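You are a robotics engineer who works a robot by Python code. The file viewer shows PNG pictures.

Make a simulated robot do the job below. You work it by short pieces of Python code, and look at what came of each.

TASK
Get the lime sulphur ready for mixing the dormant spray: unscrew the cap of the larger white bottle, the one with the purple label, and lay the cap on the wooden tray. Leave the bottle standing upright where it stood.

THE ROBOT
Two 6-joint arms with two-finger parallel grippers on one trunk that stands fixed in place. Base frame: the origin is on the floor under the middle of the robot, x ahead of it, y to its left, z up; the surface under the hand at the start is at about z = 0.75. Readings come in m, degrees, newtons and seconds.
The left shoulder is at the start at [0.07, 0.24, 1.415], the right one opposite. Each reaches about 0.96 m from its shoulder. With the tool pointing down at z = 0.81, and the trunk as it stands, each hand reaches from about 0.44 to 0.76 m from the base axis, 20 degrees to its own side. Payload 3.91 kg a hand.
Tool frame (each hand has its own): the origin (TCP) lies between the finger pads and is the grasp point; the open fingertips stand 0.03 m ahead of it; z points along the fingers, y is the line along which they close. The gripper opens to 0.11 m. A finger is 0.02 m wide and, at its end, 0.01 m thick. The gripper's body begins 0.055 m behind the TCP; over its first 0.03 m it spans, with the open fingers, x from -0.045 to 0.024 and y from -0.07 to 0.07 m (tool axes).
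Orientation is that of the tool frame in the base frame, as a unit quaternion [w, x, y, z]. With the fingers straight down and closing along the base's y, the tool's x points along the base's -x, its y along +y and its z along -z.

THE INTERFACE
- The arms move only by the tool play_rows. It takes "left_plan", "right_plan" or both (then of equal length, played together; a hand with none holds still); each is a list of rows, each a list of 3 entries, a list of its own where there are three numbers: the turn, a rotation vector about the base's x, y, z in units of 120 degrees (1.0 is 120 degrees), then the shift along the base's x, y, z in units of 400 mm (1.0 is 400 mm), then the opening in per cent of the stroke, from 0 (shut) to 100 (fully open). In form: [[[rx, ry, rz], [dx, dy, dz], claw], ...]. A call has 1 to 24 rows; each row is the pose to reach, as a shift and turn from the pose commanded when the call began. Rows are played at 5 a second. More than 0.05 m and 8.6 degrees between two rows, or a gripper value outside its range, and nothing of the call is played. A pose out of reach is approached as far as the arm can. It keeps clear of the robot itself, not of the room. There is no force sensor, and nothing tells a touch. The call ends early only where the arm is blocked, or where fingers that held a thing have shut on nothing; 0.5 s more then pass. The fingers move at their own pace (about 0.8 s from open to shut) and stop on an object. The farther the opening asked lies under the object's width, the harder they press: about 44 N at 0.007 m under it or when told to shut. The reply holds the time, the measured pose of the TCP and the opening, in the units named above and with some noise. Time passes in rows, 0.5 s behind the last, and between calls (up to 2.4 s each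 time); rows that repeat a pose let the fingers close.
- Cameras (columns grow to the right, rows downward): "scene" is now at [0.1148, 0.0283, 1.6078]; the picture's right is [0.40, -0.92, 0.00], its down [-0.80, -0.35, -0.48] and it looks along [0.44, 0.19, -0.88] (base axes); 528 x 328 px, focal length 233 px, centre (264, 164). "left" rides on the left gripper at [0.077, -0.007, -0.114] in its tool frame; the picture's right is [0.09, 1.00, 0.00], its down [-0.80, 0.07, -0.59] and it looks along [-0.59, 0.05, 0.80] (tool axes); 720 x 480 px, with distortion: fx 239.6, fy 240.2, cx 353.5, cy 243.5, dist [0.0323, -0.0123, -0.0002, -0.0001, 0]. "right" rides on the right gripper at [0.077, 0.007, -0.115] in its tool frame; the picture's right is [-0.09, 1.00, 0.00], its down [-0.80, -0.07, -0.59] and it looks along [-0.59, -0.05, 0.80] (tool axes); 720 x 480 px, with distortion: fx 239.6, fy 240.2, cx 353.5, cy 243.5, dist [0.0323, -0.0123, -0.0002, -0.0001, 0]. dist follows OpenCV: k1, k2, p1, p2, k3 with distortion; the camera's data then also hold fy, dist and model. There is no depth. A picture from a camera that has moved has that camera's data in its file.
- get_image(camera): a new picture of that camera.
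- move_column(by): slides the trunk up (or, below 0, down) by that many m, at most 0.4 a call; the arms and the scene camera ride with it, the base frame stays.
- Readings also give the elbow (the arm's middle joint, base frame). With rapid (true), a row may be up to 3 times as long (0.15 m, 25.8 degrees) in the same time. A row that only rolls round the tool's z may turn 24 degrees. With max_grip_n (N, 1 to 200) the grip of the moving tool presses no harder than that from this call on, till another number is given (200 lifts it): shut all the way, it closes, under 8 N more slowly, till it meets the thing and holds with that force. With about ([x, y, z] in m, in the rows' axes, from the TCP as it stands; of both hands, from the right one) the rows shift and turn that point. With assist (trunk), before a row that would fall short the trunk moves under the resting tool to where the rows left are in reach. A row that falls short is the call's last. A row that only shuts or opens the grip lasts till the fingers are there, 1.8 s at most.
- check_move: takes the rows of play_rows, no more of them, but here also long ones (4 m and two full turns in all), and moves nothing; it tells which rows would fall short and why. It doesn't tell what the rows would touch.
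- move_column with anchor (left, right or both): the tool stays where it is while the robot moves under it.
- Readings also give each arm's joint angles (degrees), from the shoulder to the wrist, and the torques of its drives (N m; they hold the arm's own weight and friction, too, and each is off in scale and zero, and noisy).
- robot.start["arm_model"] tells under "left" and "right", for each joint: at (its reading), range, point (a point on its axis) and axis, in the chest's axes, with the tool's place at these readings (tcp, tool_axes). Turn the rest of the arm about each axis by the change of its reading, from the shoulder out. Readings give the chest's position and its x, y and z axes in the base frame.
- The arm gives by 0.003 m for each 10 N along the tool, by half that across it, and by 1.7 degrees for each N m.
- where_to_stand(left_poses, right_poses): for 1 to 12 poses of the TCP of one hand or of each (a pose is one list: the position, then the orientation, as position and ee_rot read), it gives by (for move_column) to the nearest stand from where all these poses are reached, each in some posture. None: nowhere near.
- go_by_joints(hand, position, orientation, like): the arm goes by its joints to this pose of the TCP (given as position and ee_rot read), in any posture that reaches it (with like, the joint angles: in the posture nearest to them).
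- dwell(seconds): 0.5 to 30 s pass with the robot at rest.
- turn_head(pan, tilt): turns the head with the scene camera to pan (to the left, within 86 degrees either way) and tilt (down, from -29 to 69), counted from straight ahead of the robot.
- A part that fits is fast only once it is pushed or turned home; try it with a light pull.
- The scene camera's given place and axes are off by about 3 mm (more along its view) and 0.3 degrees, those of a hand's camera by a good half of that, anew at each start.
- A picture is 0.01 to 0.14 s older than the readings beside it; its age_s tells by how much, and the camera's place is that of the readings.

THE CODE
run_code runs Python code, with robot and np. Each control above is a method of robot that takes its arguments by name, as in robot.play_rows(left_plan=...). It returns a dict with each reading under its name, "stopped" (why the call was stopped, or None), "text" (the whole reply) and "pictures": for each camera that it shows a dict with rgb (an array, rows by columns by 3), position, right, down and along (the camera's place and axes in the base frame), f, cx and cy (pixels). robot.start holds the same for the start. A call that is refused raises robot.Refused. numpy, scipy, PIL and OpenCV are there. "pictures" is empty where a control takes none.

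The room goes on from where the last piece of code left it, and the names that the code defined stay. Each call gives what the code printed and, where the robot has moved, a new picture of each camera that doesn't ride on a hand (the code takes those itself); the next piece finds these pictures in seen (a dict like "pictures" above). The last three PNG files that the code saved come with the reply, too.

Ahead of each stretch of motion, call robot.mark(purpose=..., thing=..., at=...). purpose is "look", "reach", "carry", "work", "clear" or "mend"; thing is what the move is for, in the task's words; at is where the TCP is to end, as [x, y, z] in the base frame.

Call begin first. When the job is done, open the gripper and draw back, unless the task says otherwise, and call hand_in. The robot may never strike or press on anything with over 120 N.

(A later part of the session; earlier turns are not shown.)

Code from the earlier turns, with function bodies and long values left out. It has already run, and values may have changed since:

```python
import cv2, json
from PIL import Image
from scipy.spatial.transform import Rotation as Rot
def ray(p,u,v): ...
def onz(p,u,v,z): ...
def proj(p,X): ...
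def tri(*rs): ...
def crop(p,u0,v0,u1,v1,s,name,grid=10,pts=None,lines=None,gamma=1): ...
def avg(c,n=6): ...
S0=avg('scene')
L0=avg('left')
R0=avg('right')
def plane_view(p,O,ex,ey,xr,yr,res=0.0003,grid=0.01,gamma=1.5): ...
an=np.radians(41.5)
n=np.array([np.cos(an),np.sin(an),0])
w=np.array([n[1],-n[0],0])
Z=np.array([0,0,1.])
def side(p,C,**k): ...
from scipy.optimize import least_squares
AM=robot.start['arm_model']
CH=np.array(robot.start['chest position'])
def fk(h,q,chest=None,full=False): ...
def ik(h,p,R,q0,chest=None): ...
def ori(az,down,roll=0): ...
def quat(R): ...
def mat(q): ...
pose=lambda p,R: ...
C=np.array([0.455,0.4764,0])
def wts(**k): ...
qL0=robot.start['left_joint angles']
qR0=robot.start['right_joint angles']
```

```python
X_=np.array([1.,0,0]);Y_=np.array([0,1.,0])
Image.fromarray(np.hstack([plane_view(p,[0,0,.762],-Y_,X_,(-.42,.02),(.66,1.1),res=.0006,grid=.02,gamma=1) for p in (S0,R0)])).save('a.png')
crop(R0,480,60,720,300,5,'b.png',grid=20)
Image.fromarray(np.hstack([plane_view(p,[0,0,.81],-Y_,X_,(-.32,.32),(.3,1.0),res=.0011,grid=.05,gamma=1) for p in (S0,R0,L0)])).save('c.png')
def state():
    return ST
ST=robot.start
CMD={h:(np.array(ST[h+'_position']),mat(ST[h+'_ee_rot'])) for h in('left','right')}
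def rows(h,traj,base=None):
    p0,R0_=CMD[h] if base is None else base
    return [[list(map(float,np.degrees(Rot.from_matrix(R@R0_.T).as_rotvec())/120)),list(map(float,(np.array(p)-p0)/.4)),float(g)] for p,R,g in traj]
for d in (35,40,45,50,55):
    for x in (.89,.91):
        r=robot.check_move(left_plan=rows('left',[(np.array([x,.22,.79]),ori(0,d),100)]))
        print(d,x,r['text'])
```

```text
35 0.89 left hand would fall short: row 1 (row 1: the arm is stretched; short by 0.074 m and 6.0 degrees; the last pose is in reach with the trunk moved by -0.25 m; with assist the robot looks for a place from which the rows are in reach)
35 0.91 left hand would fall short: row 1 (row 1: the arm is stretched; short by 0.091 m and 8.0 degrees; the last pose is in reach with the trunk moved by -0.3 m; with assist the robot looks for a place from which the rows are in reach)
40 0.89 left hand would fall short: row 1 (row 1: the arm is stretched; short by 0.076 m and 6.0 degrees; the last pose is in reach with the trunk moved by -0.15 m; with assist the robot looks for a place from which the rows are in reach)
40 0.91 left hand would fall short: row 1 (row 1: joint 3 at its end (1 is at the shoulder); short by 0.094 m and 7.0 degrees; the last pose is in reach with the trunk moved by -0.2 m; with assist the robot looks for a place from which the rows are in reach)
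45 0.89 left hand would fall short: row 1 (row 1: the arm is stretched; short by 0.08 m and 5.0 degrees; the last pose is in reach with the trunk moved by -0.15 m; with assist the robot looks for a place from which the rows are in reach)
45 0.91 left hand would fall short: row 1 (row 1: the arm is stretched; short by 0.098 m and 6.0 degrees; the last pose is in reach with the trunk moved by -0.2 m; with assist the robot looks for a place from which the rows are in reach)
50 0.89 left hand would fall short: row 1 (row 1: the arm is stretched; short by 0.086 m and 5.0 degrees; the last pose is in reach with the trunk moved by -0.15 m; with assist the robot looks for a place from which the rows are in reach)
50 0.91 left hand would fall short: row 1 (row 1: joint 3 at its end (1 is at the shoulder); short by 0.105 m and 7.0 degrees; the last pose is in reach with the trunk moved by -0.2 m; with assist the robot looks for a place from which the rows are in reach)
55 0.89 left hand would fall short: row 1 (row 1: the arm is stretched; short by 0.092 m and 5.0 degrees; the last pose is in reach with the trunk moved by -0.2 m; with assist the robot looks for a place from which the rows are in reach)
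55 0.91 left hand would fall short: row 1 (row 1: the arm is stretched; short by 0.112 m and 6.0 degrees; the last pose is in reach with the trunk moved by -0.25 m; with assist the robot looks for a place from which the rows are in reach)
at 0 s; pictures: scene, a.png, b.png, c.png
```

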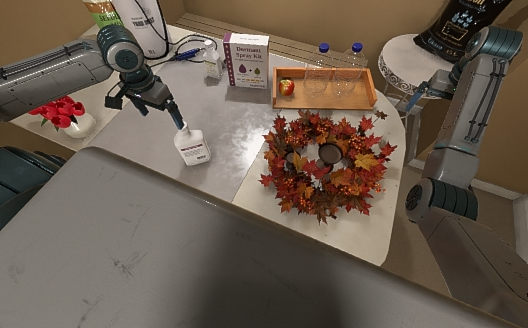

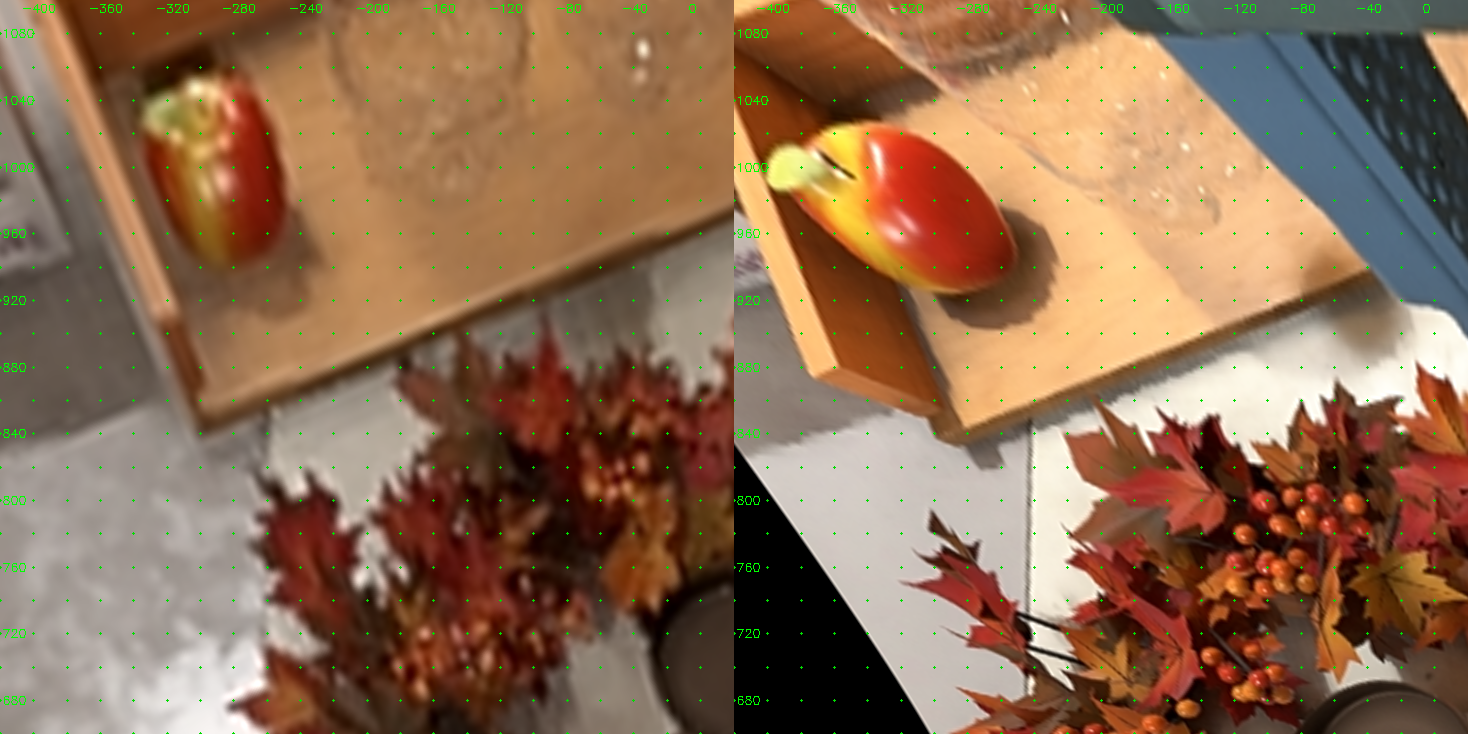

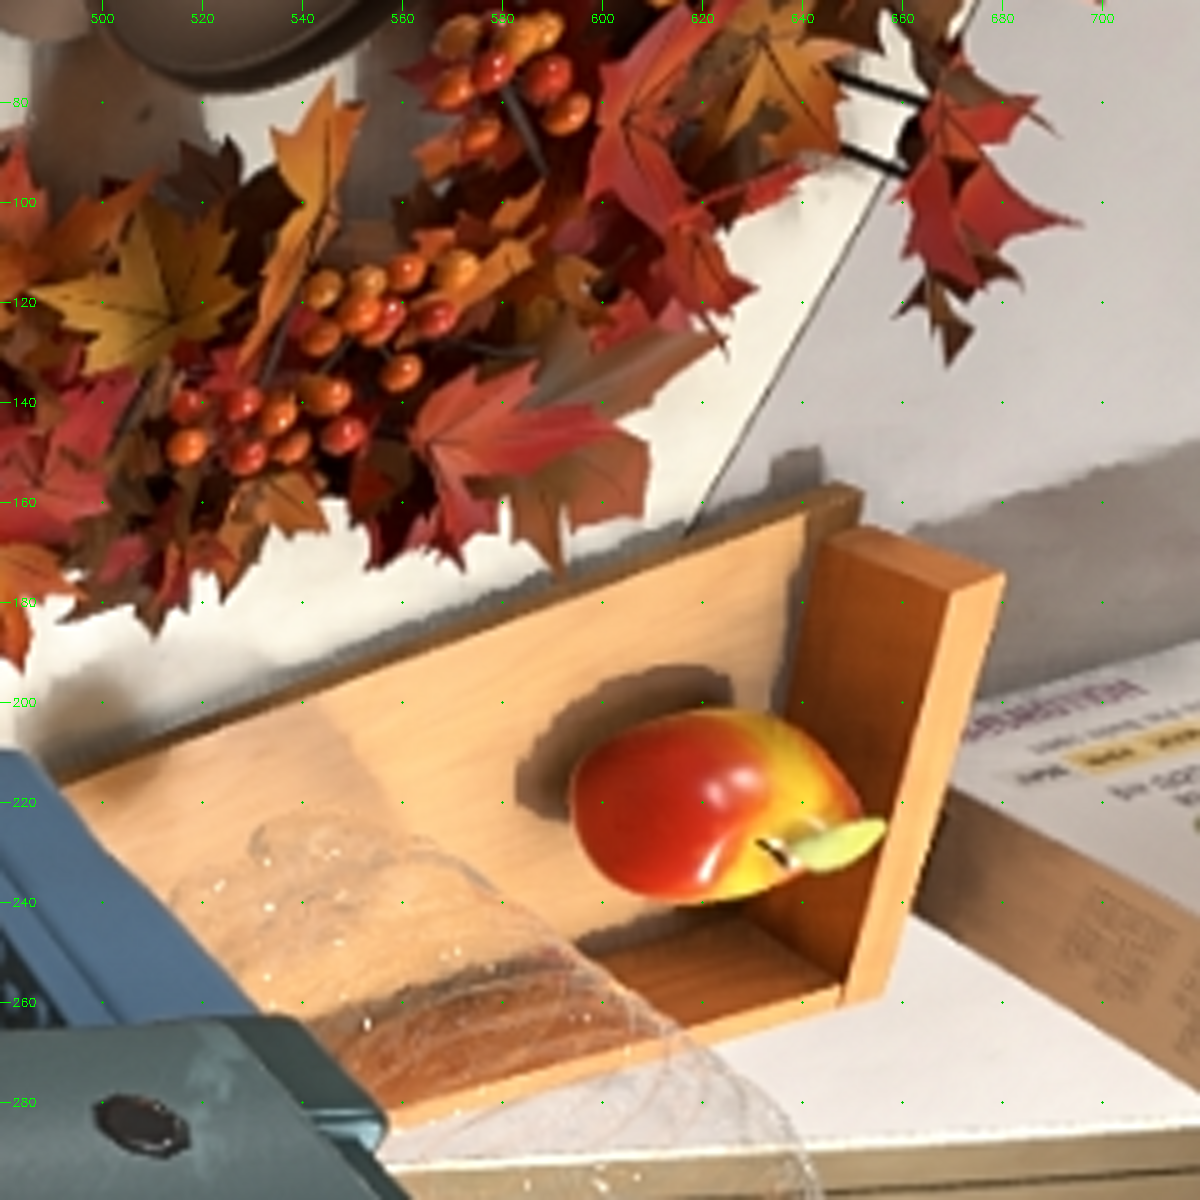

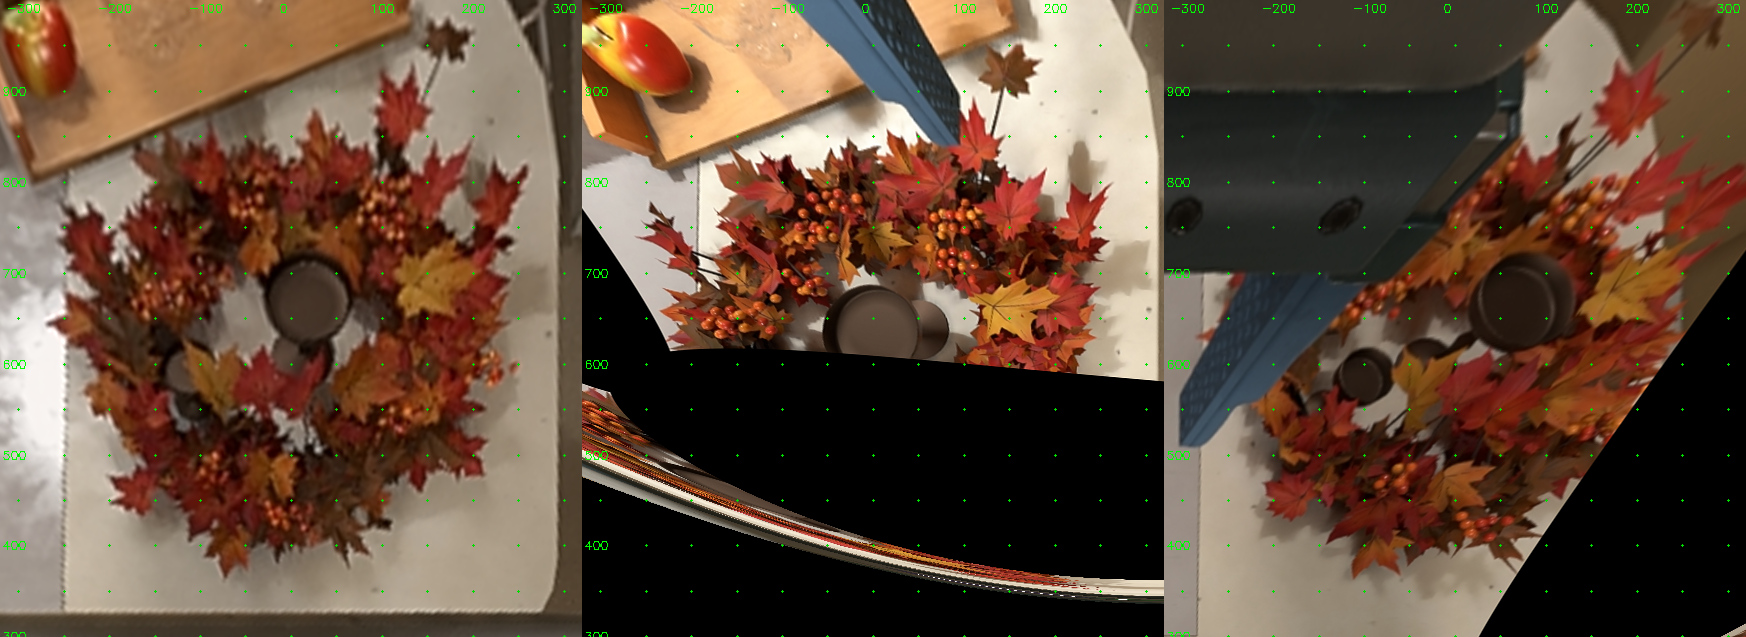

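```python
from math import comb
CMD={h:(np.array(ST[h+'_position']),ori(0,90)) for h in('left','right')}
GR={'left':100,'right':100}
def ease(N,a=.25):
    t=np.linspace(0,1,2001); v=np.minimum(1,np.minimum(t,1-t)/a); v=np.sin(v*np.pi/2)
    s=np.cumsum(v); s/=s[-1]; return np.interp(np.arange(1,N+1)/N,t,s)
def bez(Ps,s):
    k=len(Ps)-1; return sum(comb(k,i)*s**i*(1-s)**(k-i)*np.array(Ps[i],float) for i in range(k+1))
def slerp(Ra,Rb,s): return Rot.from_rotvec(Rot.from_matrix(Rb@Ra.T).as_rotvec()*s).as_matrix()@Ra
def path(h,pts,R1,N,g=None):
    p0,Ra=CMD[h]; g=GR[h] if g is None else g
    return [(bez([p0,*pts],s),slerp(Ra,R1,s),GR[h]+(g-GR[h])*s) for s in ease(N)]
def show(h,tr,q=None,start=None,chest=None,every=1):
    q=ST[h+'_joint angles'] if q is None else q
    pp,Rp=CMD[h] if start is None else start
    chest=np.array(ST['chest position']) if chest is None else chest
    for i,(p,R,g) in enumerate(tr):
        q,e=ik(h,p,R,q,chest)
        rg=np.array(AM[h]['range']); bad=np.any((q<rg[:,0]-1e-6)|(q>rg[:,1]+1e-6)) or e>1e-3
        if i%every==0 or bad or i==len(tr)-1: print(i,p.round(3),'d%.3f a%.1f'%(np.linalg.norm(p-pp),np.degrees(Rot.from_matrix(R@Rp.T).magnitude())),q[[0,1,3,4,5,6]].round(0),'g%.0f'%g,'BAD' if bad else '')
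        pp,Rp=p,R
    return q
def plans(L,R):
    k={}
    if L is not None: k['left_plan']=rows('left',L)
    if R is not None: k['right_plan']=rows('right',R)
    return k
def check(L=None,R=None,**kw): print(robot.check_move(**plans(L,R),**kw)['text'])
def play(L=None,R=None,**kw):
    global ST
    r=robot.play_rows(**plans(L,R),**kw); ST=r
    print(r['text'])
    for h,T in(('left',L),('right',R)):
        if T is not None: CMD[h]=(np.array(T[-1][0]),T[-1][1]); GR[h]=T[-1][2]
        print(h,'err mm',(np.array(r[h+'_position'])-CMD[h][0])*1000,'deg',np.degrees(Rot.from_matrix(mat(r[h+'_ee_rot'])@CMD[h][1].T).as_rotvec()))
    if r['stopped']: raise RuntimeError('stopped: '+str(r['stopped']))
    return r
RG=ori(-48.5,15)
Ppre=C-w*.105+Z*.875
T1=path('left',[[.365,.58,1.06],C-w*.145+Z*.89,Ppre],RG,16)
show('left',T1); check(T1)
def handpts(op=.11):
    pts=[]
    for x in(-.01,.01):
        for y in(-1,1):
            for z in np.linspace(-.055,.03,8): pts+= [[x,y*op/2,z],[x,y*(op/2+.012),z]]
    for x in np.linspace(-.045,.024,5):
        for y in np.linspace(-.07,.07,9): pts+=[[x,y,-.055],[x,y,-.085]]
    for x in(.055,.1):
        for y in(-.03,0,.03):
            for z in(-.095,-.14): pts.append([x,y,z])
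    return np.array(pts)
def dbot(X,Cb):
    d=X-Cb; l=np.stack([d@w,d@n,d[:,2]],1)
    def box(c,hs): q=np.abs(l-c)-hs; return np.linalg.norm(np.maximum(q,0),axis=1)+np.minimum(q.max(1),0)
    return np.minimum(box([0,0,.09],[.053,.028,.09]),box([0,0,.2],[.02,.02,.033])).min()
print([round(dbot(handpts()@R.T+p,C+Z*.75),3) for p,R,g in T1])
```

```text
0 [0.387 0.459 1.119] d0.006 a1.3 [-12.  80. 124.  75. -84.  33.] g100 
1 [0.384 0.474 1.11 ] d0.018 a3.7 [-21.  90. 123.  78. -70.  32.] g100 BAD
2 [0.381 0.494 1.095] d0.025 a5.5 [-24.  90. 119.  77. -65.  27.] g100 BAD
3 [0.377 0.514 1.075] d0.029 a6.5 [-28.  90. 115.  78. -57.  19.] g100 BAD
4 [0.373 0.531 1.053] d0.028 a6.7 [-33.  90. 110.  82. -47.   9.] g100 BAD
5 [0.371 0.545 1.029] d0.027 a6.7 [-40.  90. 104.  94. -33.  -9.] g100 BAD
6 [0.369 0.556 1.005] d0.027 a6.7 [-48.  90.  99. 125. -21. -45.] g100 BAD
7 [0.368 0.563 0.981] d0.025 a6.7 [-55.  90.  95. 172. -19. -96.] g100 BAD
8 [0.368 0.568 0.957] d0.024 a6.7 [ -59.   90.   94.  197.  -23. -125.] g100 BAD
9 [0.369 0.57  0.936] d0.022 a6.7 [ -43.   72.   88.  155.  -31. -100.] g100 
10 [0.371 0.57  0.916] d0.020 a6.7 [ -35.   63.   81.  148.  -40. -103.] g100 
11 [0.374 0.568 0.899] d0.017 a6.7 [ -29.   57.   75.  146.  -49. -108.] g100 
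12 [0.377 0.564 0.887] d0.014 a6.5 [ -23.   52.   68.  145.  -58. -114.] g100 
13 [0.381 0.56  0.879] d0.010 a5.5 [ -19.   49.   62.  144.  -65. -119.] g100 
14 [0.384 0.556 0.876] d0.006 a3.7 [ -16.   47.   59.  144.  -70. -121.] g100 
15 [0.385 0.555 0.875] d0.002 a1.3 [ -15.   47.   57.  144.  -71. -122.] g100 
left hand would fall short: row 2, 3, 4, 5, 6, 7, 8, 9, 10, 11, 12, 13, 14, 15, 16 (row 2: the arm can't take that pose from this posture; short by 0.016 m and 3.0 degrees; another posture of the arm reaches the last pose; with assist the robot looks for a place from which the rows are in reach)
[np.float64(0.115), np.float64(0.112), np.float64(0.104), np.float64(0.085), np.float64(0.07), np.float64(0.06), np.float64(0.058), np.float64(0.051), np.float64(0.04), np.float64(0.036), np.float64(0.038), np.float64(0.038), np.float64(0.037), np.float64(0.035), np.float64(0.034), np.float64(0.034)]
at 0 s; pictures: scene
```

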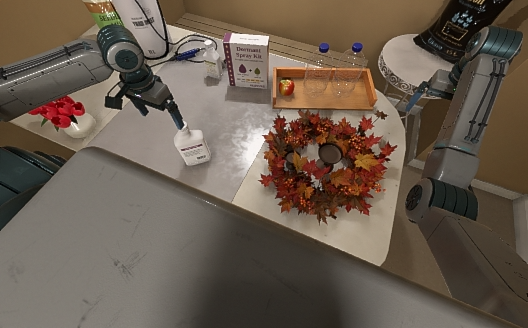

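```python
def jpath(h,p1,R1,N,qguess,via=None,g=None,start=None,q0=None,a=.25):
    chest=np.array(ST['chest position'])
    p0,Ra=CMD[h] if start is None else start
    qa,_=ik(h,p0,Ra,ST[h+'_joint angles'] if q0 is None else q0,chest); qb,e=ik(h,p1,R1,qguess,chest); assert e<1e-4
    Q=[qa,*(via or []),qb]; g=GR[h] if g is None else g
    out=[]
    for s in ease(N,a):
        p,R=fk(h,bez(Q,s),chest); out.append((p,Rot.from_matrix(R).as_matrix(),GR[h]+(g-GR[h])*s))
    out[-1]=(np.array(p1),R1,g)
    return out
RG=ori(-48.5,15,180)
qv,_=ik('left',C-w*.135+Z*.93,ori(-52,25,180),[-15,47,0,57,144,-71,58]); print(qv)
T1=jpath('left',Ppre,RG,24,[-15,47,0,57,144,-71,58],a=.15)
show('left',T1); check(T1)
print([float(round(dbot(handpts()@R.T+p,C+Z*.75),3)) for p,R,g in T1])
```

```text
[-27.258  59.841   0.     70.908 148.316 -62.056  61.805]
0 [0.388 0.454 1.119] d0.003 a1.4 [ -7.  73. 124.  73. -93.  33.] g100 
1 [0.389 0.454 1.112] d0.008 a3.8 [ -7.  72. 122.  75. -93.  34.] g100 
2 [0.39  0.455 1.101] d0.011 a5.6 [ -8.  71. 119.  78. -92.  35.] g100 
3 [0.391 0.455 1.09 ] d0.012 a6.4 [ -8.  70. 116.  81. -91.  36.] g100 
4 [0.392 0.456 1.078] d0.011 a6.4 [ -8.  69. 113.  85. -90.  37.] g100 
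5 [0.394 0.456 1.068] d0.011 a6.5 [ -9.  67. 110.  88. -89.  38.] g100 
6 [0.395 0.457 1.057] d0.011 a6.5 [ -9.  66. 106.  91. -88.  39.] g100 
7 [0.397 0.458 1.047] d0.010 a6.6 [-10.  65. 103.  95. -87.  41.] g100 
8 [0.399 0.459 1.037] d0.010 a6.6 [-10.  64. 100.  98. -85.  42.] g100 
9 [0.401 0.462 1.027] d0.010 a6.6 [-10.  62.  97. 101. -84.  43.] g100 
10 [0.402 0.464 1.017] d0.010 a6.7 [-11.  61.  94. 105. -83.  44.] g100 
11 [0.404 0.468 1.007] d0.011 a6.7 [-11.  60.  91. 108. -82.  45.] g100 
12 [0.406 0.472 0.997] d0.011 a6.7 [-11.  59.  88. 111. -81.  46.] g100 
13 [0.407 0.477 0.987] d0.012 a6.7 [-12.  57.  85. 115. -80.  48.] g100 
14 [0.408 0.483 0.976] d0.012 a6.8 [-12.  56.  81. 118. -79.  49.] g100 
15 [0.408 0.49  0.965] d0.013 a6.8 [-12.  55.  78. 121. -78.  50.] g100 
16 [0.408 0.498 0.953] d0.014 a6.8 [-13.  54.  75. 125. -77.  51.] g100 
17 [0.407 0.506 0.941] d0.015 a6.8 [-13.  52.  72. 128. -76.  52.] g100 
18 [0.405 0.516 0.928] d0.016 a6.8 [-13.  51.  69. 131. -75.  53.] g100 
19 [0.401 0.526 0.914] d0.017 a6.8 [-14.  50.  66. 135. -74.  55.] g100 
20 [0.397 0.536 0.9  ] d0.018 a6.8 [-14.  49.  63. 138. -73.  56.] g100 
21 [0.391 0.546 0.887] d0.017 a6.0 [-15.  48.  60. 141. -72.  57.] g100 
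22 [0.387 0.553 0.878] d0.012 a4.1 [-15.  47.  58. 143. -71.  58.] g100 
23 [0.385 0.555 0.875] d0.004 a1.4 [-15.  47.  57. 144. -71.  58.] g100 
every row is in reach
[0.114, 0.105, 0.093, 0.081, 0.071, 0.063, 0.058, 0.056, 0.056, 0.053, 0.042, 0.03, 0.018, 0.008, -0.002, -0.008, -0.011, -0.003, 0.006, 0.008, 0.016, 0.023, 0.031, 0.034]
at 0 s; pictures: scene
```

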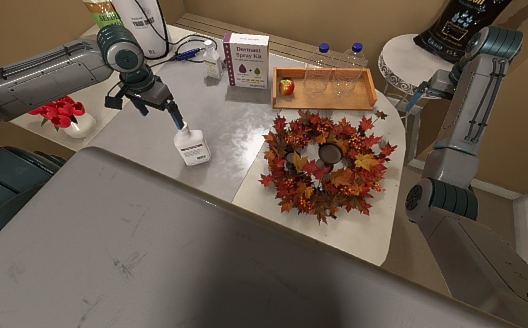

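```python
T1=jpath('left',Ppre,RG,24,[-15,47,0,57,144,-71,58],via=[[-14,70,0,104,97,-82,41],[-24,62,0,79,126,-72,52]],a=.15)
show('left',T1); check(T1)
print([float(round(dbot(handpts()@R.T+p,C+Z*.75),3)) for p,R,g in T1])
# does the checker object to close hands? (nothing moves)
H=np.array([.62,.05,1.15])
for gap in (.02,0,-.05):
    Rl=ori(-67,0,90);Rr=ori(67,0,0)
    print(gap,end=' ');check([(H-Rl[:,2]*gap,Rl,60)],[(H-Rr[:,2]*gap,Rr,30)])
```

```text
0 [0.388 0.454 1.119] d0.003 a1.3 [ -7.  73. 124.  73. -93.  33.] g100 
1 [0.387 0.455 1.112] d0.008 a3.6 [ -8.  73. 122.  75. -92.  34.] g100 
2 [0.386 0.456 1.101] d0.011 a5.4 [ -9.  72. 119.  78. -91.  35.] g100 
3 [0.385 0.458 1.089] d0.012 a6.3 [-10.  72. 116.  82. -89.  36.] g100 
4 [0.384 0.459 1.077] d0.012 a6.5 [-11.  71. 113.  85. -88.  37.] g100 
5 [0.383 0.461 1.065] d0.012 a6.7 [-12.  70. 110.  89. -86.  39.] g100 
6 [0.382 0.464 1.053] d0.012 a6.8 [-13.  70. 107.  93. -85.  40.] g100 
7 [0.381 0.467 1.042] d0.012 a6.9 [-14.  69. 104.  96. -83.  41.] g100 
8 [0.38  0.471 1.031] d0.012 a7.0 [-15.  68. 101. 100. -82.  42.] g100 
9 [0.38  0.475 1.02 ] d0.012 a7.1 [-16.  67.  98. 104. -81.  44.] g100 
10 [0.38  0.48  1.009] d0.012 a7.1 [-16.  66.  95. 107. -79.  45.] g100 
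11 [0.379 0.486 0.998] d0.012 a7.1 [-17.  64.  91. 111. -78.  46.] g100 
12 [0.379 0.493 0.987] d0.013 a7.1 [-18.  63.  88. 114. -77.  47.] g100 
13 [0.379 0.5   0.976] d0.013 a7.1 [-18.  62.  85. 118. -76.  49.] g100 
14 [0.38  0.507 0.964] d0.014 a7.0 [-18.  60.  82. 121. -75.  50.] g100 
15 [0.38  0.515 0.953] d0.014 a6.9 [-18.  59.  78. 124. -74.  51.] g100 
16 [0.38  0.523 0.942] d0.014 a6.8 [-18.  57.  75. 127. -74.  52.] g100 
17 [0.38  0.531 0.93 ] d0.014 a6.7 [-18.  56.  72. 131. -73.  53.] g100 
18 [0.38  0.538 0.918] d0.014 a6.6 [-18.  54.  69. 134. -72.  54.] g100 
19 [0.38  0.545 0.906] d0.013 a6.4 [-17.  52.  66. 137. -72.  55.] g100 
20 [0.381 0.55  0.895] d0.013 a6.2 [-17.  50.  62. 139. -71.  56.] g100 
21 [0.383 0.553 0.884] d0.011 a5.3 [-16.  48.  60. 142. -71.  57.] g100 
22 [0.385 0.555 0.877] d0.007 a3.6 [-15.  47.  58. 143. -71.  58.] g100 
23 [0.385 0.555 0.875] d0.003 a1.2 [-15.  47.  57. 144. -71.  58.] g100 
every row is in reach
[0.114, 0.106, 0.095, 0.085, 0.078, 0.074, 0.073, 0.07, 0.058, 0.045, 0.032, 0.018, 0.002, -0.01, -0.01, -0.006, 0.003, -0.004, -0.002, 0.009, 0.019, 0.028, 0.032, 0.034]
0.02 right hand would fall short: row 1 (row 1: the arm would meet the robot's body; short by 0.025 m and 9.0 degrees; the last pose is in reach with the trunk moved by -0.3 m; with assist the robot looks for a place from which the rows are in reach)
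0 right hand would fall short: row 1 (row 1: the arm would meet the robot's body; short by 0.06 m and 21.0 degrees; the last pose is in reach with the trunk moved by -0.35 m; with assist the robot looks for a place from which the rows are in reach)
-0.05 right hand would fall short: row 1 (row 1: the arm would meet the robot's body; short by 0.129 m and 40.0 degrees; the last pose is in reach with the trunk moved by -0.45 m; with assist the robot looks for a place from which the rows are in reach)
at 0 s; pictures: scene
```

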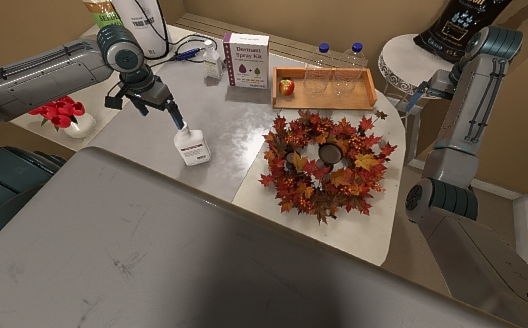

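```python
def chk(L=None,R=None,**kw): return robot.check_move(**plans(L,R),**kw)['text']
Rr=ori(67,0,0)
print('right only',chk(None,[(H-Rr[:,2]*.02,Rr,30)]))
for name,Rl,Rr in [('45 L90',ori(-67,0,90),ori(67,0,0)),('45 L-90',ori(-67,0,-90),ori(67,0,0)),('0',ori(-90,0,90),ori(90,0,0)),('90',ori(-45,0,90),ori(45,0,0)),('30',ori(-75,0,90),ori(75,0,0))]:
    for gap in (.06,.04,.03,.025,.02,.01):
        print(name,gap,chk([(H-Rl[:,2]*(gap+.08),Rl,50),(H-Rl[:,2]*gap,Rl,50)],[(H-Rr[:,2]*gap,Rr,29)]*2)[:120])
Wk=np.array([.765,-.02,.93])
Lw=(Wk+Z*.113-w*.018,RG,50)
tr=[(Wk+Z*.243,Rot.from_euler('z',a,degrees=True).as_matrix()@ori(0,90),29) for a in range(-150,181,30)]
print(chk([Lw]*len(tr),tr))
```

```text
right only right hand would fall short: row 1 (row 1: the arm would meet the robot's body; short by 0.026 m and 9.0 degrees; the last pose is in reach with the trunk moved by -0.3 m; with assist the robot looks for a place from which the rows are in reach)
45 L90 0.06 every row is in reach
45 L90 0.04 every row is in reach
45 L90 0.03 right hand would fall short: row 1, 2 (row 1: the arm would meet the robot's body; short by 0.008 m and 3.0 degrees; the
45 L90 0.025 right hand would fall short: row 1, 2 (row 1: the arm would meet the robot's body; short by 0.017 m and 6.0 degrees; the
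45 L90 0.02 right hand would fall short: row 1, 2 (row 1: the arm would meet the robot's body; short by 0.025 m and 9.0 degrees; the
45 L90 0.01 right hand would fall short: row 1, 2 (row 1: the arm would meet the robot's body; short by 0.042 m and 15.0 degrees; th
45 L-90 0.06 every row is in reach
45 L-90 0.04 every row is in reach
45 L-90 0.03 right hand would fall short: row 1, 2 (row 1: the arm would meet the robot's body; short by 0.009 m and 3.0 degrees; the
45 L-90 0.025 right hand would fall short: row 1, 2 (row 1: the arm would meet the robot's body; short by 0.017 m and 6.0 degrees; the
45 L-90 0.02 right hand would fall short: row 1, 2 (row 1: the arm would meet the robot's body; short by 0.026 m and 9.0 degrees; the
45 L-90 0.01 right hand would fall short: row 1, 2 (row 1: the arm would meet the robot's body; short by 0.044 m and 15.0 degrees; th
0 0.06 every row is in reach
0 0.04 every row is in reach
0 0.03 every row is in reach
0 0.025 every row is in reach
0 0.02 every row is in reach
0 0.01 every row is in reach
90 0.06 right hand would fall short: row 1, 2 (row 1: the arm would meet the robot's body; short by 0.109 m and 37.0 degrees; th
90 0.04 right hand would fall short: row 1, 2 (row 1: the arm would meet the robot's body; short by 0.127 m and 42.0 degrees; th
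90 0.03 right hand would fall short: row 1, 2 (row 1: the arm would meet the robot's body; short by 0.134 m and 43.0 degrees; th
90 0.025 right hand would fall short: row 1, 2 (row 1: the arm would meet the robot's body; short by 0.137 m and 44.0 degrees; th
90 0.02 right hand would fall short: row 1, 2 (row 1: the arm would meet the robot's body; short by 0.14 m and 45.0 degrees; the
90 0.01 right hand would fall short: row 1, 2 (row 1: the arm would meet the robot's body; short by 0.145 m and 46.0 degrees; th
30 0.06 every row is in reach
30 0.04 every row is in reach
30 0.03 every row is in reach
30 0.025 every row is in reach
30 0.02 every row is in reach
30 0.01 right hand would fall short: row 1, 2 (row 1: the arm would meet the robot's body; short by 0.011 m and 4.0 degrees; the
left hand would fall short: row 1 (row 1: joint 5 at its end (1 is at the shoulder); short by 0.518 m and 123.0 degrees; another posture of the arm reaches the last pose; with assist the robot looks for a place from which the rows are in reach)
at 0 s; pictures: scene
```

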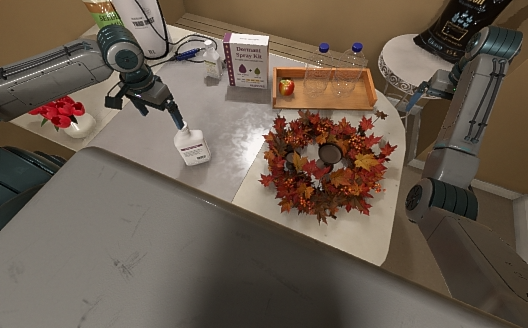

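```python
HP=handpts()
qa,_=ik('left',*CMD['left'],qL0); qb,_=ik('left',Ppre,RG,[-15,47,0,57,144,-71,58])
idx=[0,1,3,4,5,6]
def mk(x):
    v1=qa+(qb-qa)/3; v2=qa+(qb-qa)*2/3; v1[idx]+=x[:6]; v2[idx]+=x[6:]; return [v1,v2]
def cost(x):
    Q=[qa,*mk(x),qb]; r=[]
    for s in np.linspace(0.1,.97,20):
        p,R=fk('left',bez(Q,s)); r.append(1500*max(0,.05-.015*s-dbot(HP@R.T+p,C+Z*.75)))
    return np.r_[x*np.tile([1,1,1,.5,.5,.3],2)*.3,r]
s=least_squares(cost,np.array([-5,5,5,5,5,0,-10,10,5,5,5,0.]),diff_step=1e-2)
print(s.x)
T1=jpath('left',Ppre,RG,24,qb,via=mk(s.x),a=.15)
show('left',T1); check(T1)
print([float(round(dbot(HP@R.T+p,C+Z*.75),3)) for p,R,g in T1])
print([fk('left',bez([qa,*mk(s.x),qb],t),full=True)[2][[3,5]].round(2).tolist() for t in (0,.25,.5,.75,1)])
```

```text
[  5.967   7.534  -1.222   9.247   5.974  -0.815  -3.258  11.445 -10.567   5.625   2.633  -1.133]
0 [0.389 0.454 1.121] d0.002 a1.4 [ -7.  73. 124.  73. -93.  33.] g100 
1 [0.393 0.455 1.118] d0.005 a3.9 [ -7.  73. 122.  76. -92.  34.] g100 
2 [0.398 0.458 1.114] d0.007 a5.7 [ -7.  73. 119.  80. -90.  35.] g100 
3 [0.404 0.461 1.109] d0.008 a6.5 [ -6.  73. 115.  84. -89.  36.] g100 
4 [0.41  0.466 1.104] d0.009 a6.6 [ -7.  72. 112.  88. -87.  37.] g100 
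5 [0.415 0.472 1.098] d0.010 a6.7 [ -7.  72. 108.  92. -86.  38.] g100 
6 [0.419 0.479 1.091] d0.011 a6.8 [ -7.  71. 104.  96. -85.  39.] g100 
7 [0.423 0.487 1.083] d0.012 a6.8 [ -8.  71. 101. 100. -83.  40.] g100 
8 [0.427 0.496 1.075] d0.013 a6.9 [ -8.  70.  97. 103. -82.  41.] g100 
9 [0.429 0.505 1.065] d0.013 a6.9 [ -9.  69.  93. 107. -81.  42.] g100 
10 [0.43  0.514 1.055] d0.014 a6.9 [ -9.  68.  90. 110. -80.  43.] g100 
11 [0.43  0.524 1.043] d0.015 a6.8 [-10.  67.  86. 114. -79.  45.] g100 
12 [0.43  0.534 1.031] d0.016 a6.8 [-11.  66.  83. 117. -78.  46.] g100 
13 [0.428 0.543 1.017] d0.016 a6.8 [-11.  65.  80. 120. -77.  47.] g100 
14 [0.424 0.551 1.003] d0.017 a6.7 [-12.  63.  76. 123. -77.  48.] g100 
15 [0.42  0.559 0.987] d0.017 a6.7 [-13.  62.  73. 126. -76.  49.] g100 
16 [0.415 0.565 0.971] d0.018 a6.6 [-13.  60.  70. 129. -75.  51.] g100 
17 [0.41  0.569 0.955] d0.018 a6.6 [-14.  58.  68. 131. -74.  52.] g100 
18 [0.404 0.571 0.938] d0.018 a6.5 [-14.  56.  65. 134. -74.  53.] g100 
19 [0.398 0.57  0.921] d0.018 a6.5 [-15.  54.  63. 137. -73.  54.] g100 
20 [0.393 0.567 0.904] d0.018 a6.4 [-15.  51.  60. 139. -72.  56.] g100 
21 [0.388 0.562 0.889] d0.016 a5.7 [-15.  49.  59. 142. -72.  57.] g100 
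22 [0.386 0.557 0.879] d0.012 a3.9 [-15.  47.  58. 143. -71.  57.] g100 
23 [0.385 0.555 0.875] d0.004 a1.4 [-15.  47.  57. 144. -71.  58.] g100 
every row is in reach
[0.115, 0.109, 0.102, 0.094, 0.086, 0.079, 0.073, 0.067, 0.063, 0.06, 0.059, 0.06, 0.051, 0.045, 0.041, 0.039, 0.041, 0.039, 0.039, 0.038, 0.037, 0.035, 0.034, 0.034]
[[[0.08, 0.63, 1.3], [0.39, 0.45, 1.31]], [[0.07, 0.63, 1.28], [0.43, 0.56, 1.27]], [[0.06, 0.62, 1.25], [0.41, 0.66, 1.18]], [[0.04, 0.59, 1.21], [0.35, 0.72, 1.06]], [[0.02, 0.54, 1.14], [0.26, 0.69, 0.92]]]
at 0 s; pictures: scene
```

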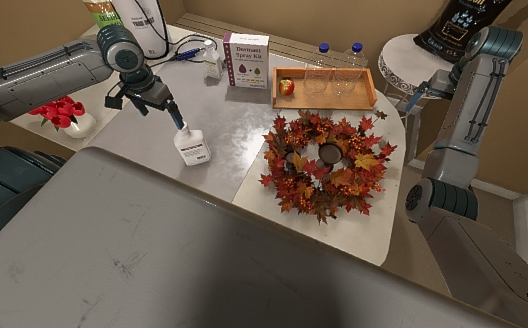

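```python
Pg=C-w*.018+Z*.865
robot.mark(purpose='reach',thing='larger white bottle with the purple label',at=Pg.tolist())
play(T1)
S1=avg('scene');L1=avg('left')
def botlines(Cb,w=w,n=n,Z=Z,a=.052,b=.027,top=.229):
    t=np.linspace(0,2*np.pi,49); se=lambda x:np.sign(x)*np.abs(x)**.4
    Ls=[Cb+np.outer(se(np.cos(t))*a,w)+np.outer(se(np.sin(t))*b,n)+Z*z for z in(.003,.15)]
    Ls+=[Cb+np.outer(np.cos(t)*.016,w)+np.outer(np.sin(t)*.016,n)+Z*z for z in(top-.022,top)]
    return Ls
crop(L1,0,0,720,480,2,'a.png',grid=50,lines=[proj(L1,l) for l in botlines(C+Z*.751)[:2]])
crop(S1,130,95,225,180,12,'b.png',gamma=1.5,lines=[proj(S1,l) for l in botlines(C+Z*.751)])
Image.fromarray(side(S1,C)).save('c.png')
```

```text
t: 6.1
left_position: [0.3839, 0.555, 0.8776]
left_ee_rot: [0.252, 0.722, -0.327, 0.555]
left_opening: 0.1097
left_joint angles: [-16.1, 47.3, 0.0, 58.9, 144.9, -70.4, 57.5]
left_joint torques: [1.74, 20.38, -1.11, 3.62, 0.73, -0.35, 0.27]
left_elbow: [0.0128, 0.541, 1.1438]
right_position: [0.7253, -0.2398, 1.1012]
right_ee_rot: [-0.001, 0.0, 1.0, -0.001]
right_opening: 0.1097
right_joint angles: [48.1, 0.1, 0.0, 67.5, 0.0, -115.4, 0.0]
right_joint torques: [27.3, -0.46, -0.42, 9.8, -0.76, 0.58, 0.11]
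right_elbow: [0.3882, -0.2396, 1.153]
left joints allow a turn about the tool's z of: [230.0, -110.0]
trunk travel left (down, up): [-0.91, 0.03]
chest position: [0.0036, 0.0035, 1.4148]
chest axes: [[1.0, 0.0, -0.0025], [0.0, 1.0, -0.0014], [0.0025, 0.0014, 1.0]]
head pan, tilt: [23.5, 60.9]
left err mm [-1.525 -0.04   2.6  ] deg [-0.127 -0.042 -0.273]
right err mm [-0.1 -0.1 -0.3] deg [-0.115  0.115 -0.   ]
az 52.7392332875479
at 6 s; pictures: scene, a.png, b.png, c.png
```

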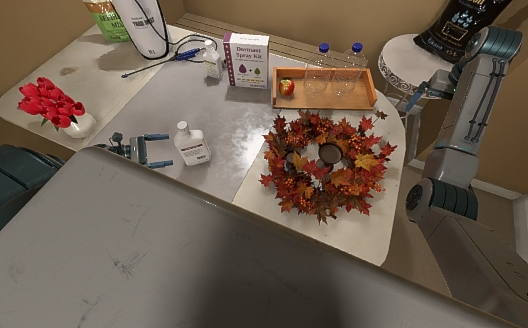

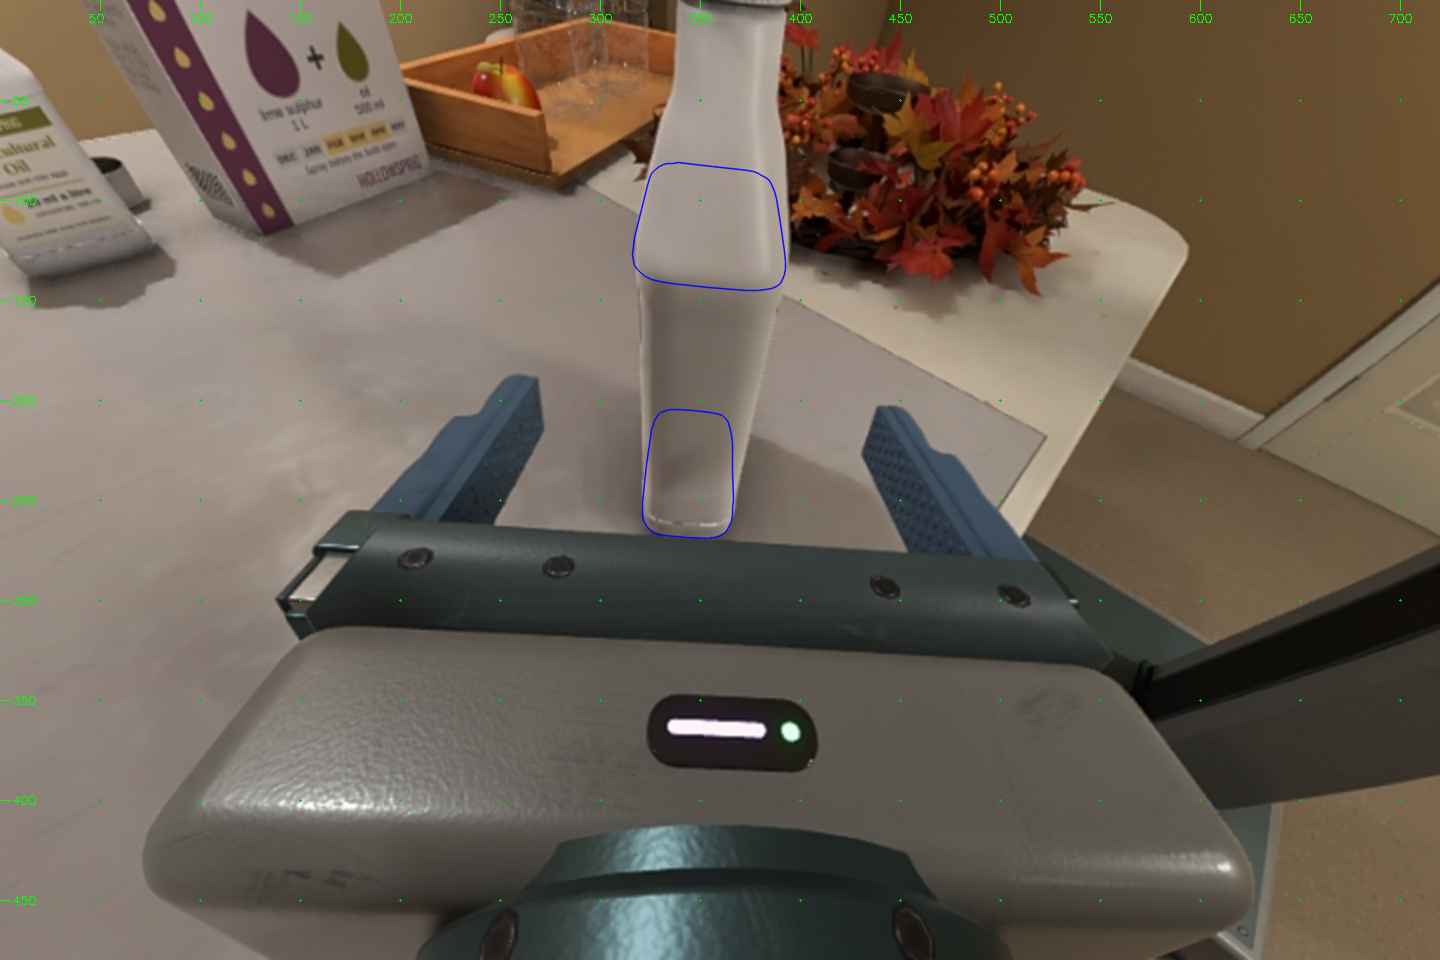

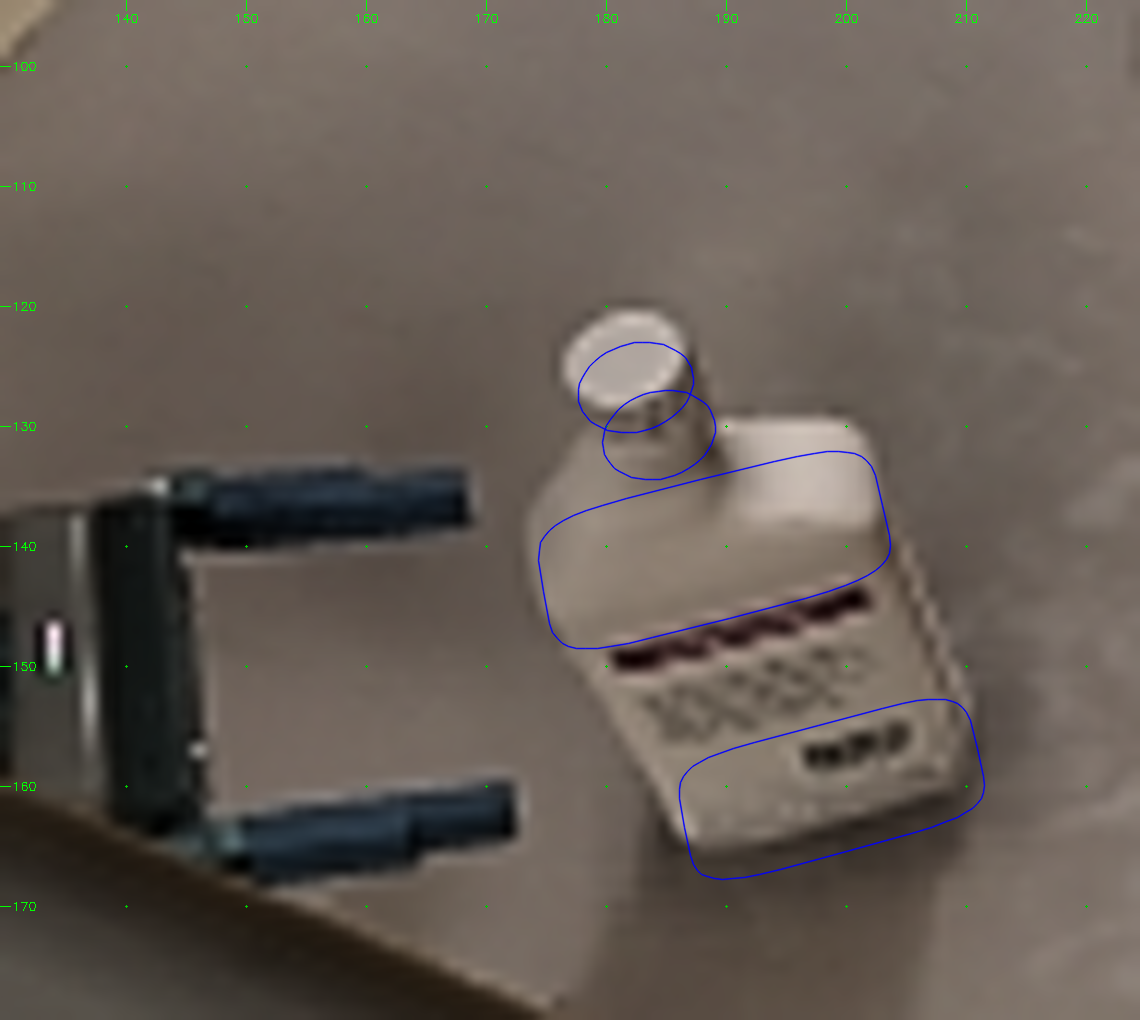

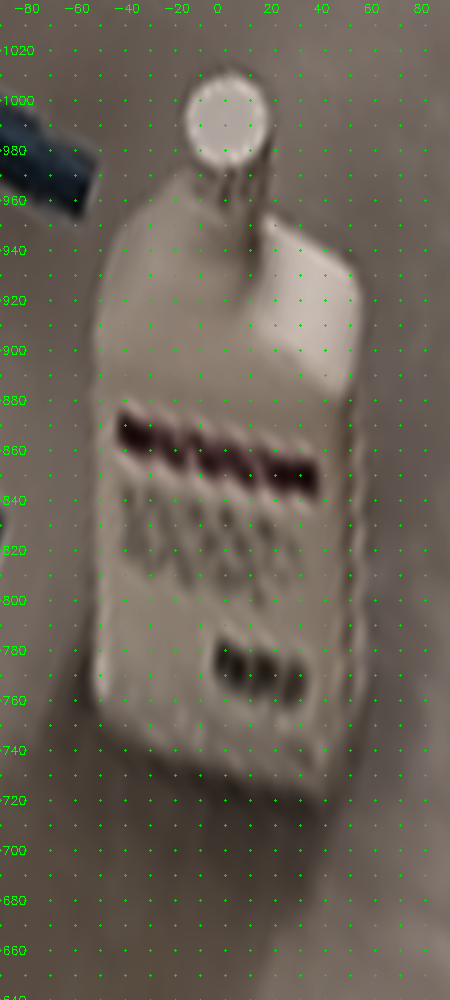

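```python
np.set_printoptions(precision=4,suppress=True,linewidth=160)
print(L1['position'])
print('mat corner',tri(ray(L0,468/2-.25,81/2-.25),ray(L1,1047/2-.25,436/2-.25)))
print('tray FL top',tri(ray(R0,652,158),ray(L1,557/2,179/2)))
print('tray wall top',tri(ray(R0,680.5,174),ray(L1,540/2,117/2)))
print('candle',tri(ray(L0,193/2,482/2),ray(L1,888/2,84/2)))
# height that the wreath's skyline would have at several distances
for u,v in[(490,42),(475,44),(450,17),(505,52),(400,12)]:
    o,d=ray(L1,u,v); print(u,v,[(o+d*t).round(2).tolist() for t in(.5,.65,.8)])
Image.fromarray(np.hstack([plane_view(L1,C,-n,Z,(-.06,.06),(.74,1.0),res=.0003),plane_view(L1,C-w*.042,-n,Z,(-.06,.06),(.74,1.0),res=.0003),plane_view(L1,C-w*.016,-n,Z,(-.06,.06),(.74,1.0),res=.0003)])).save('a.png')
crop(L1,190,0,370,120,8,'b.png')
crop(L1,380,0,570,160,7,'c.png')
```

```text
[0.3268 0.628  0.9811]
mat corner (array([0.2991, 0.2619, 0.75  ]), [0.0005296305253430833, 0.000529630525343049])
tray FL top (array([0.8341, 0.292 , 0.7656]), [0.0017462147024564954, 0.0017462147024566604])
tray wall top (array([0.8438, 0.295 , 0.8183]), [0.0019949139940717954, 0.0019949139940721307])
candle (array([ 0.6323, -0.0224,  0.8537]), [0.0028151674508237736, 0.0028151674508239874])
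490 42 [[0.48, 0.16, 0.9], [0.53, 0.02, 0.88], [0.57, -0.12, 0.86]]
475 44 [[0.5, 0.17, 0.9], [0.55, 0.03, 0.87], [0.6, -0.11, 0.85]]
450 17 [[0.54, 0.18, 0.92], [0.61, 0.05, 0.9], [0.67, -0.09, 0.89]]
505 52 [[0.45, 0.15, 0.9], [0.49, 0.01, 0.87], [0.53, -0.13, 0.85]]
400 12 [[0.6, 0.22, 0.92], [0.69, 0.09, 0.9], [0.77, -0.03, 0.88]]
at 6 s; pictures: a.png, b.png, c.png
```

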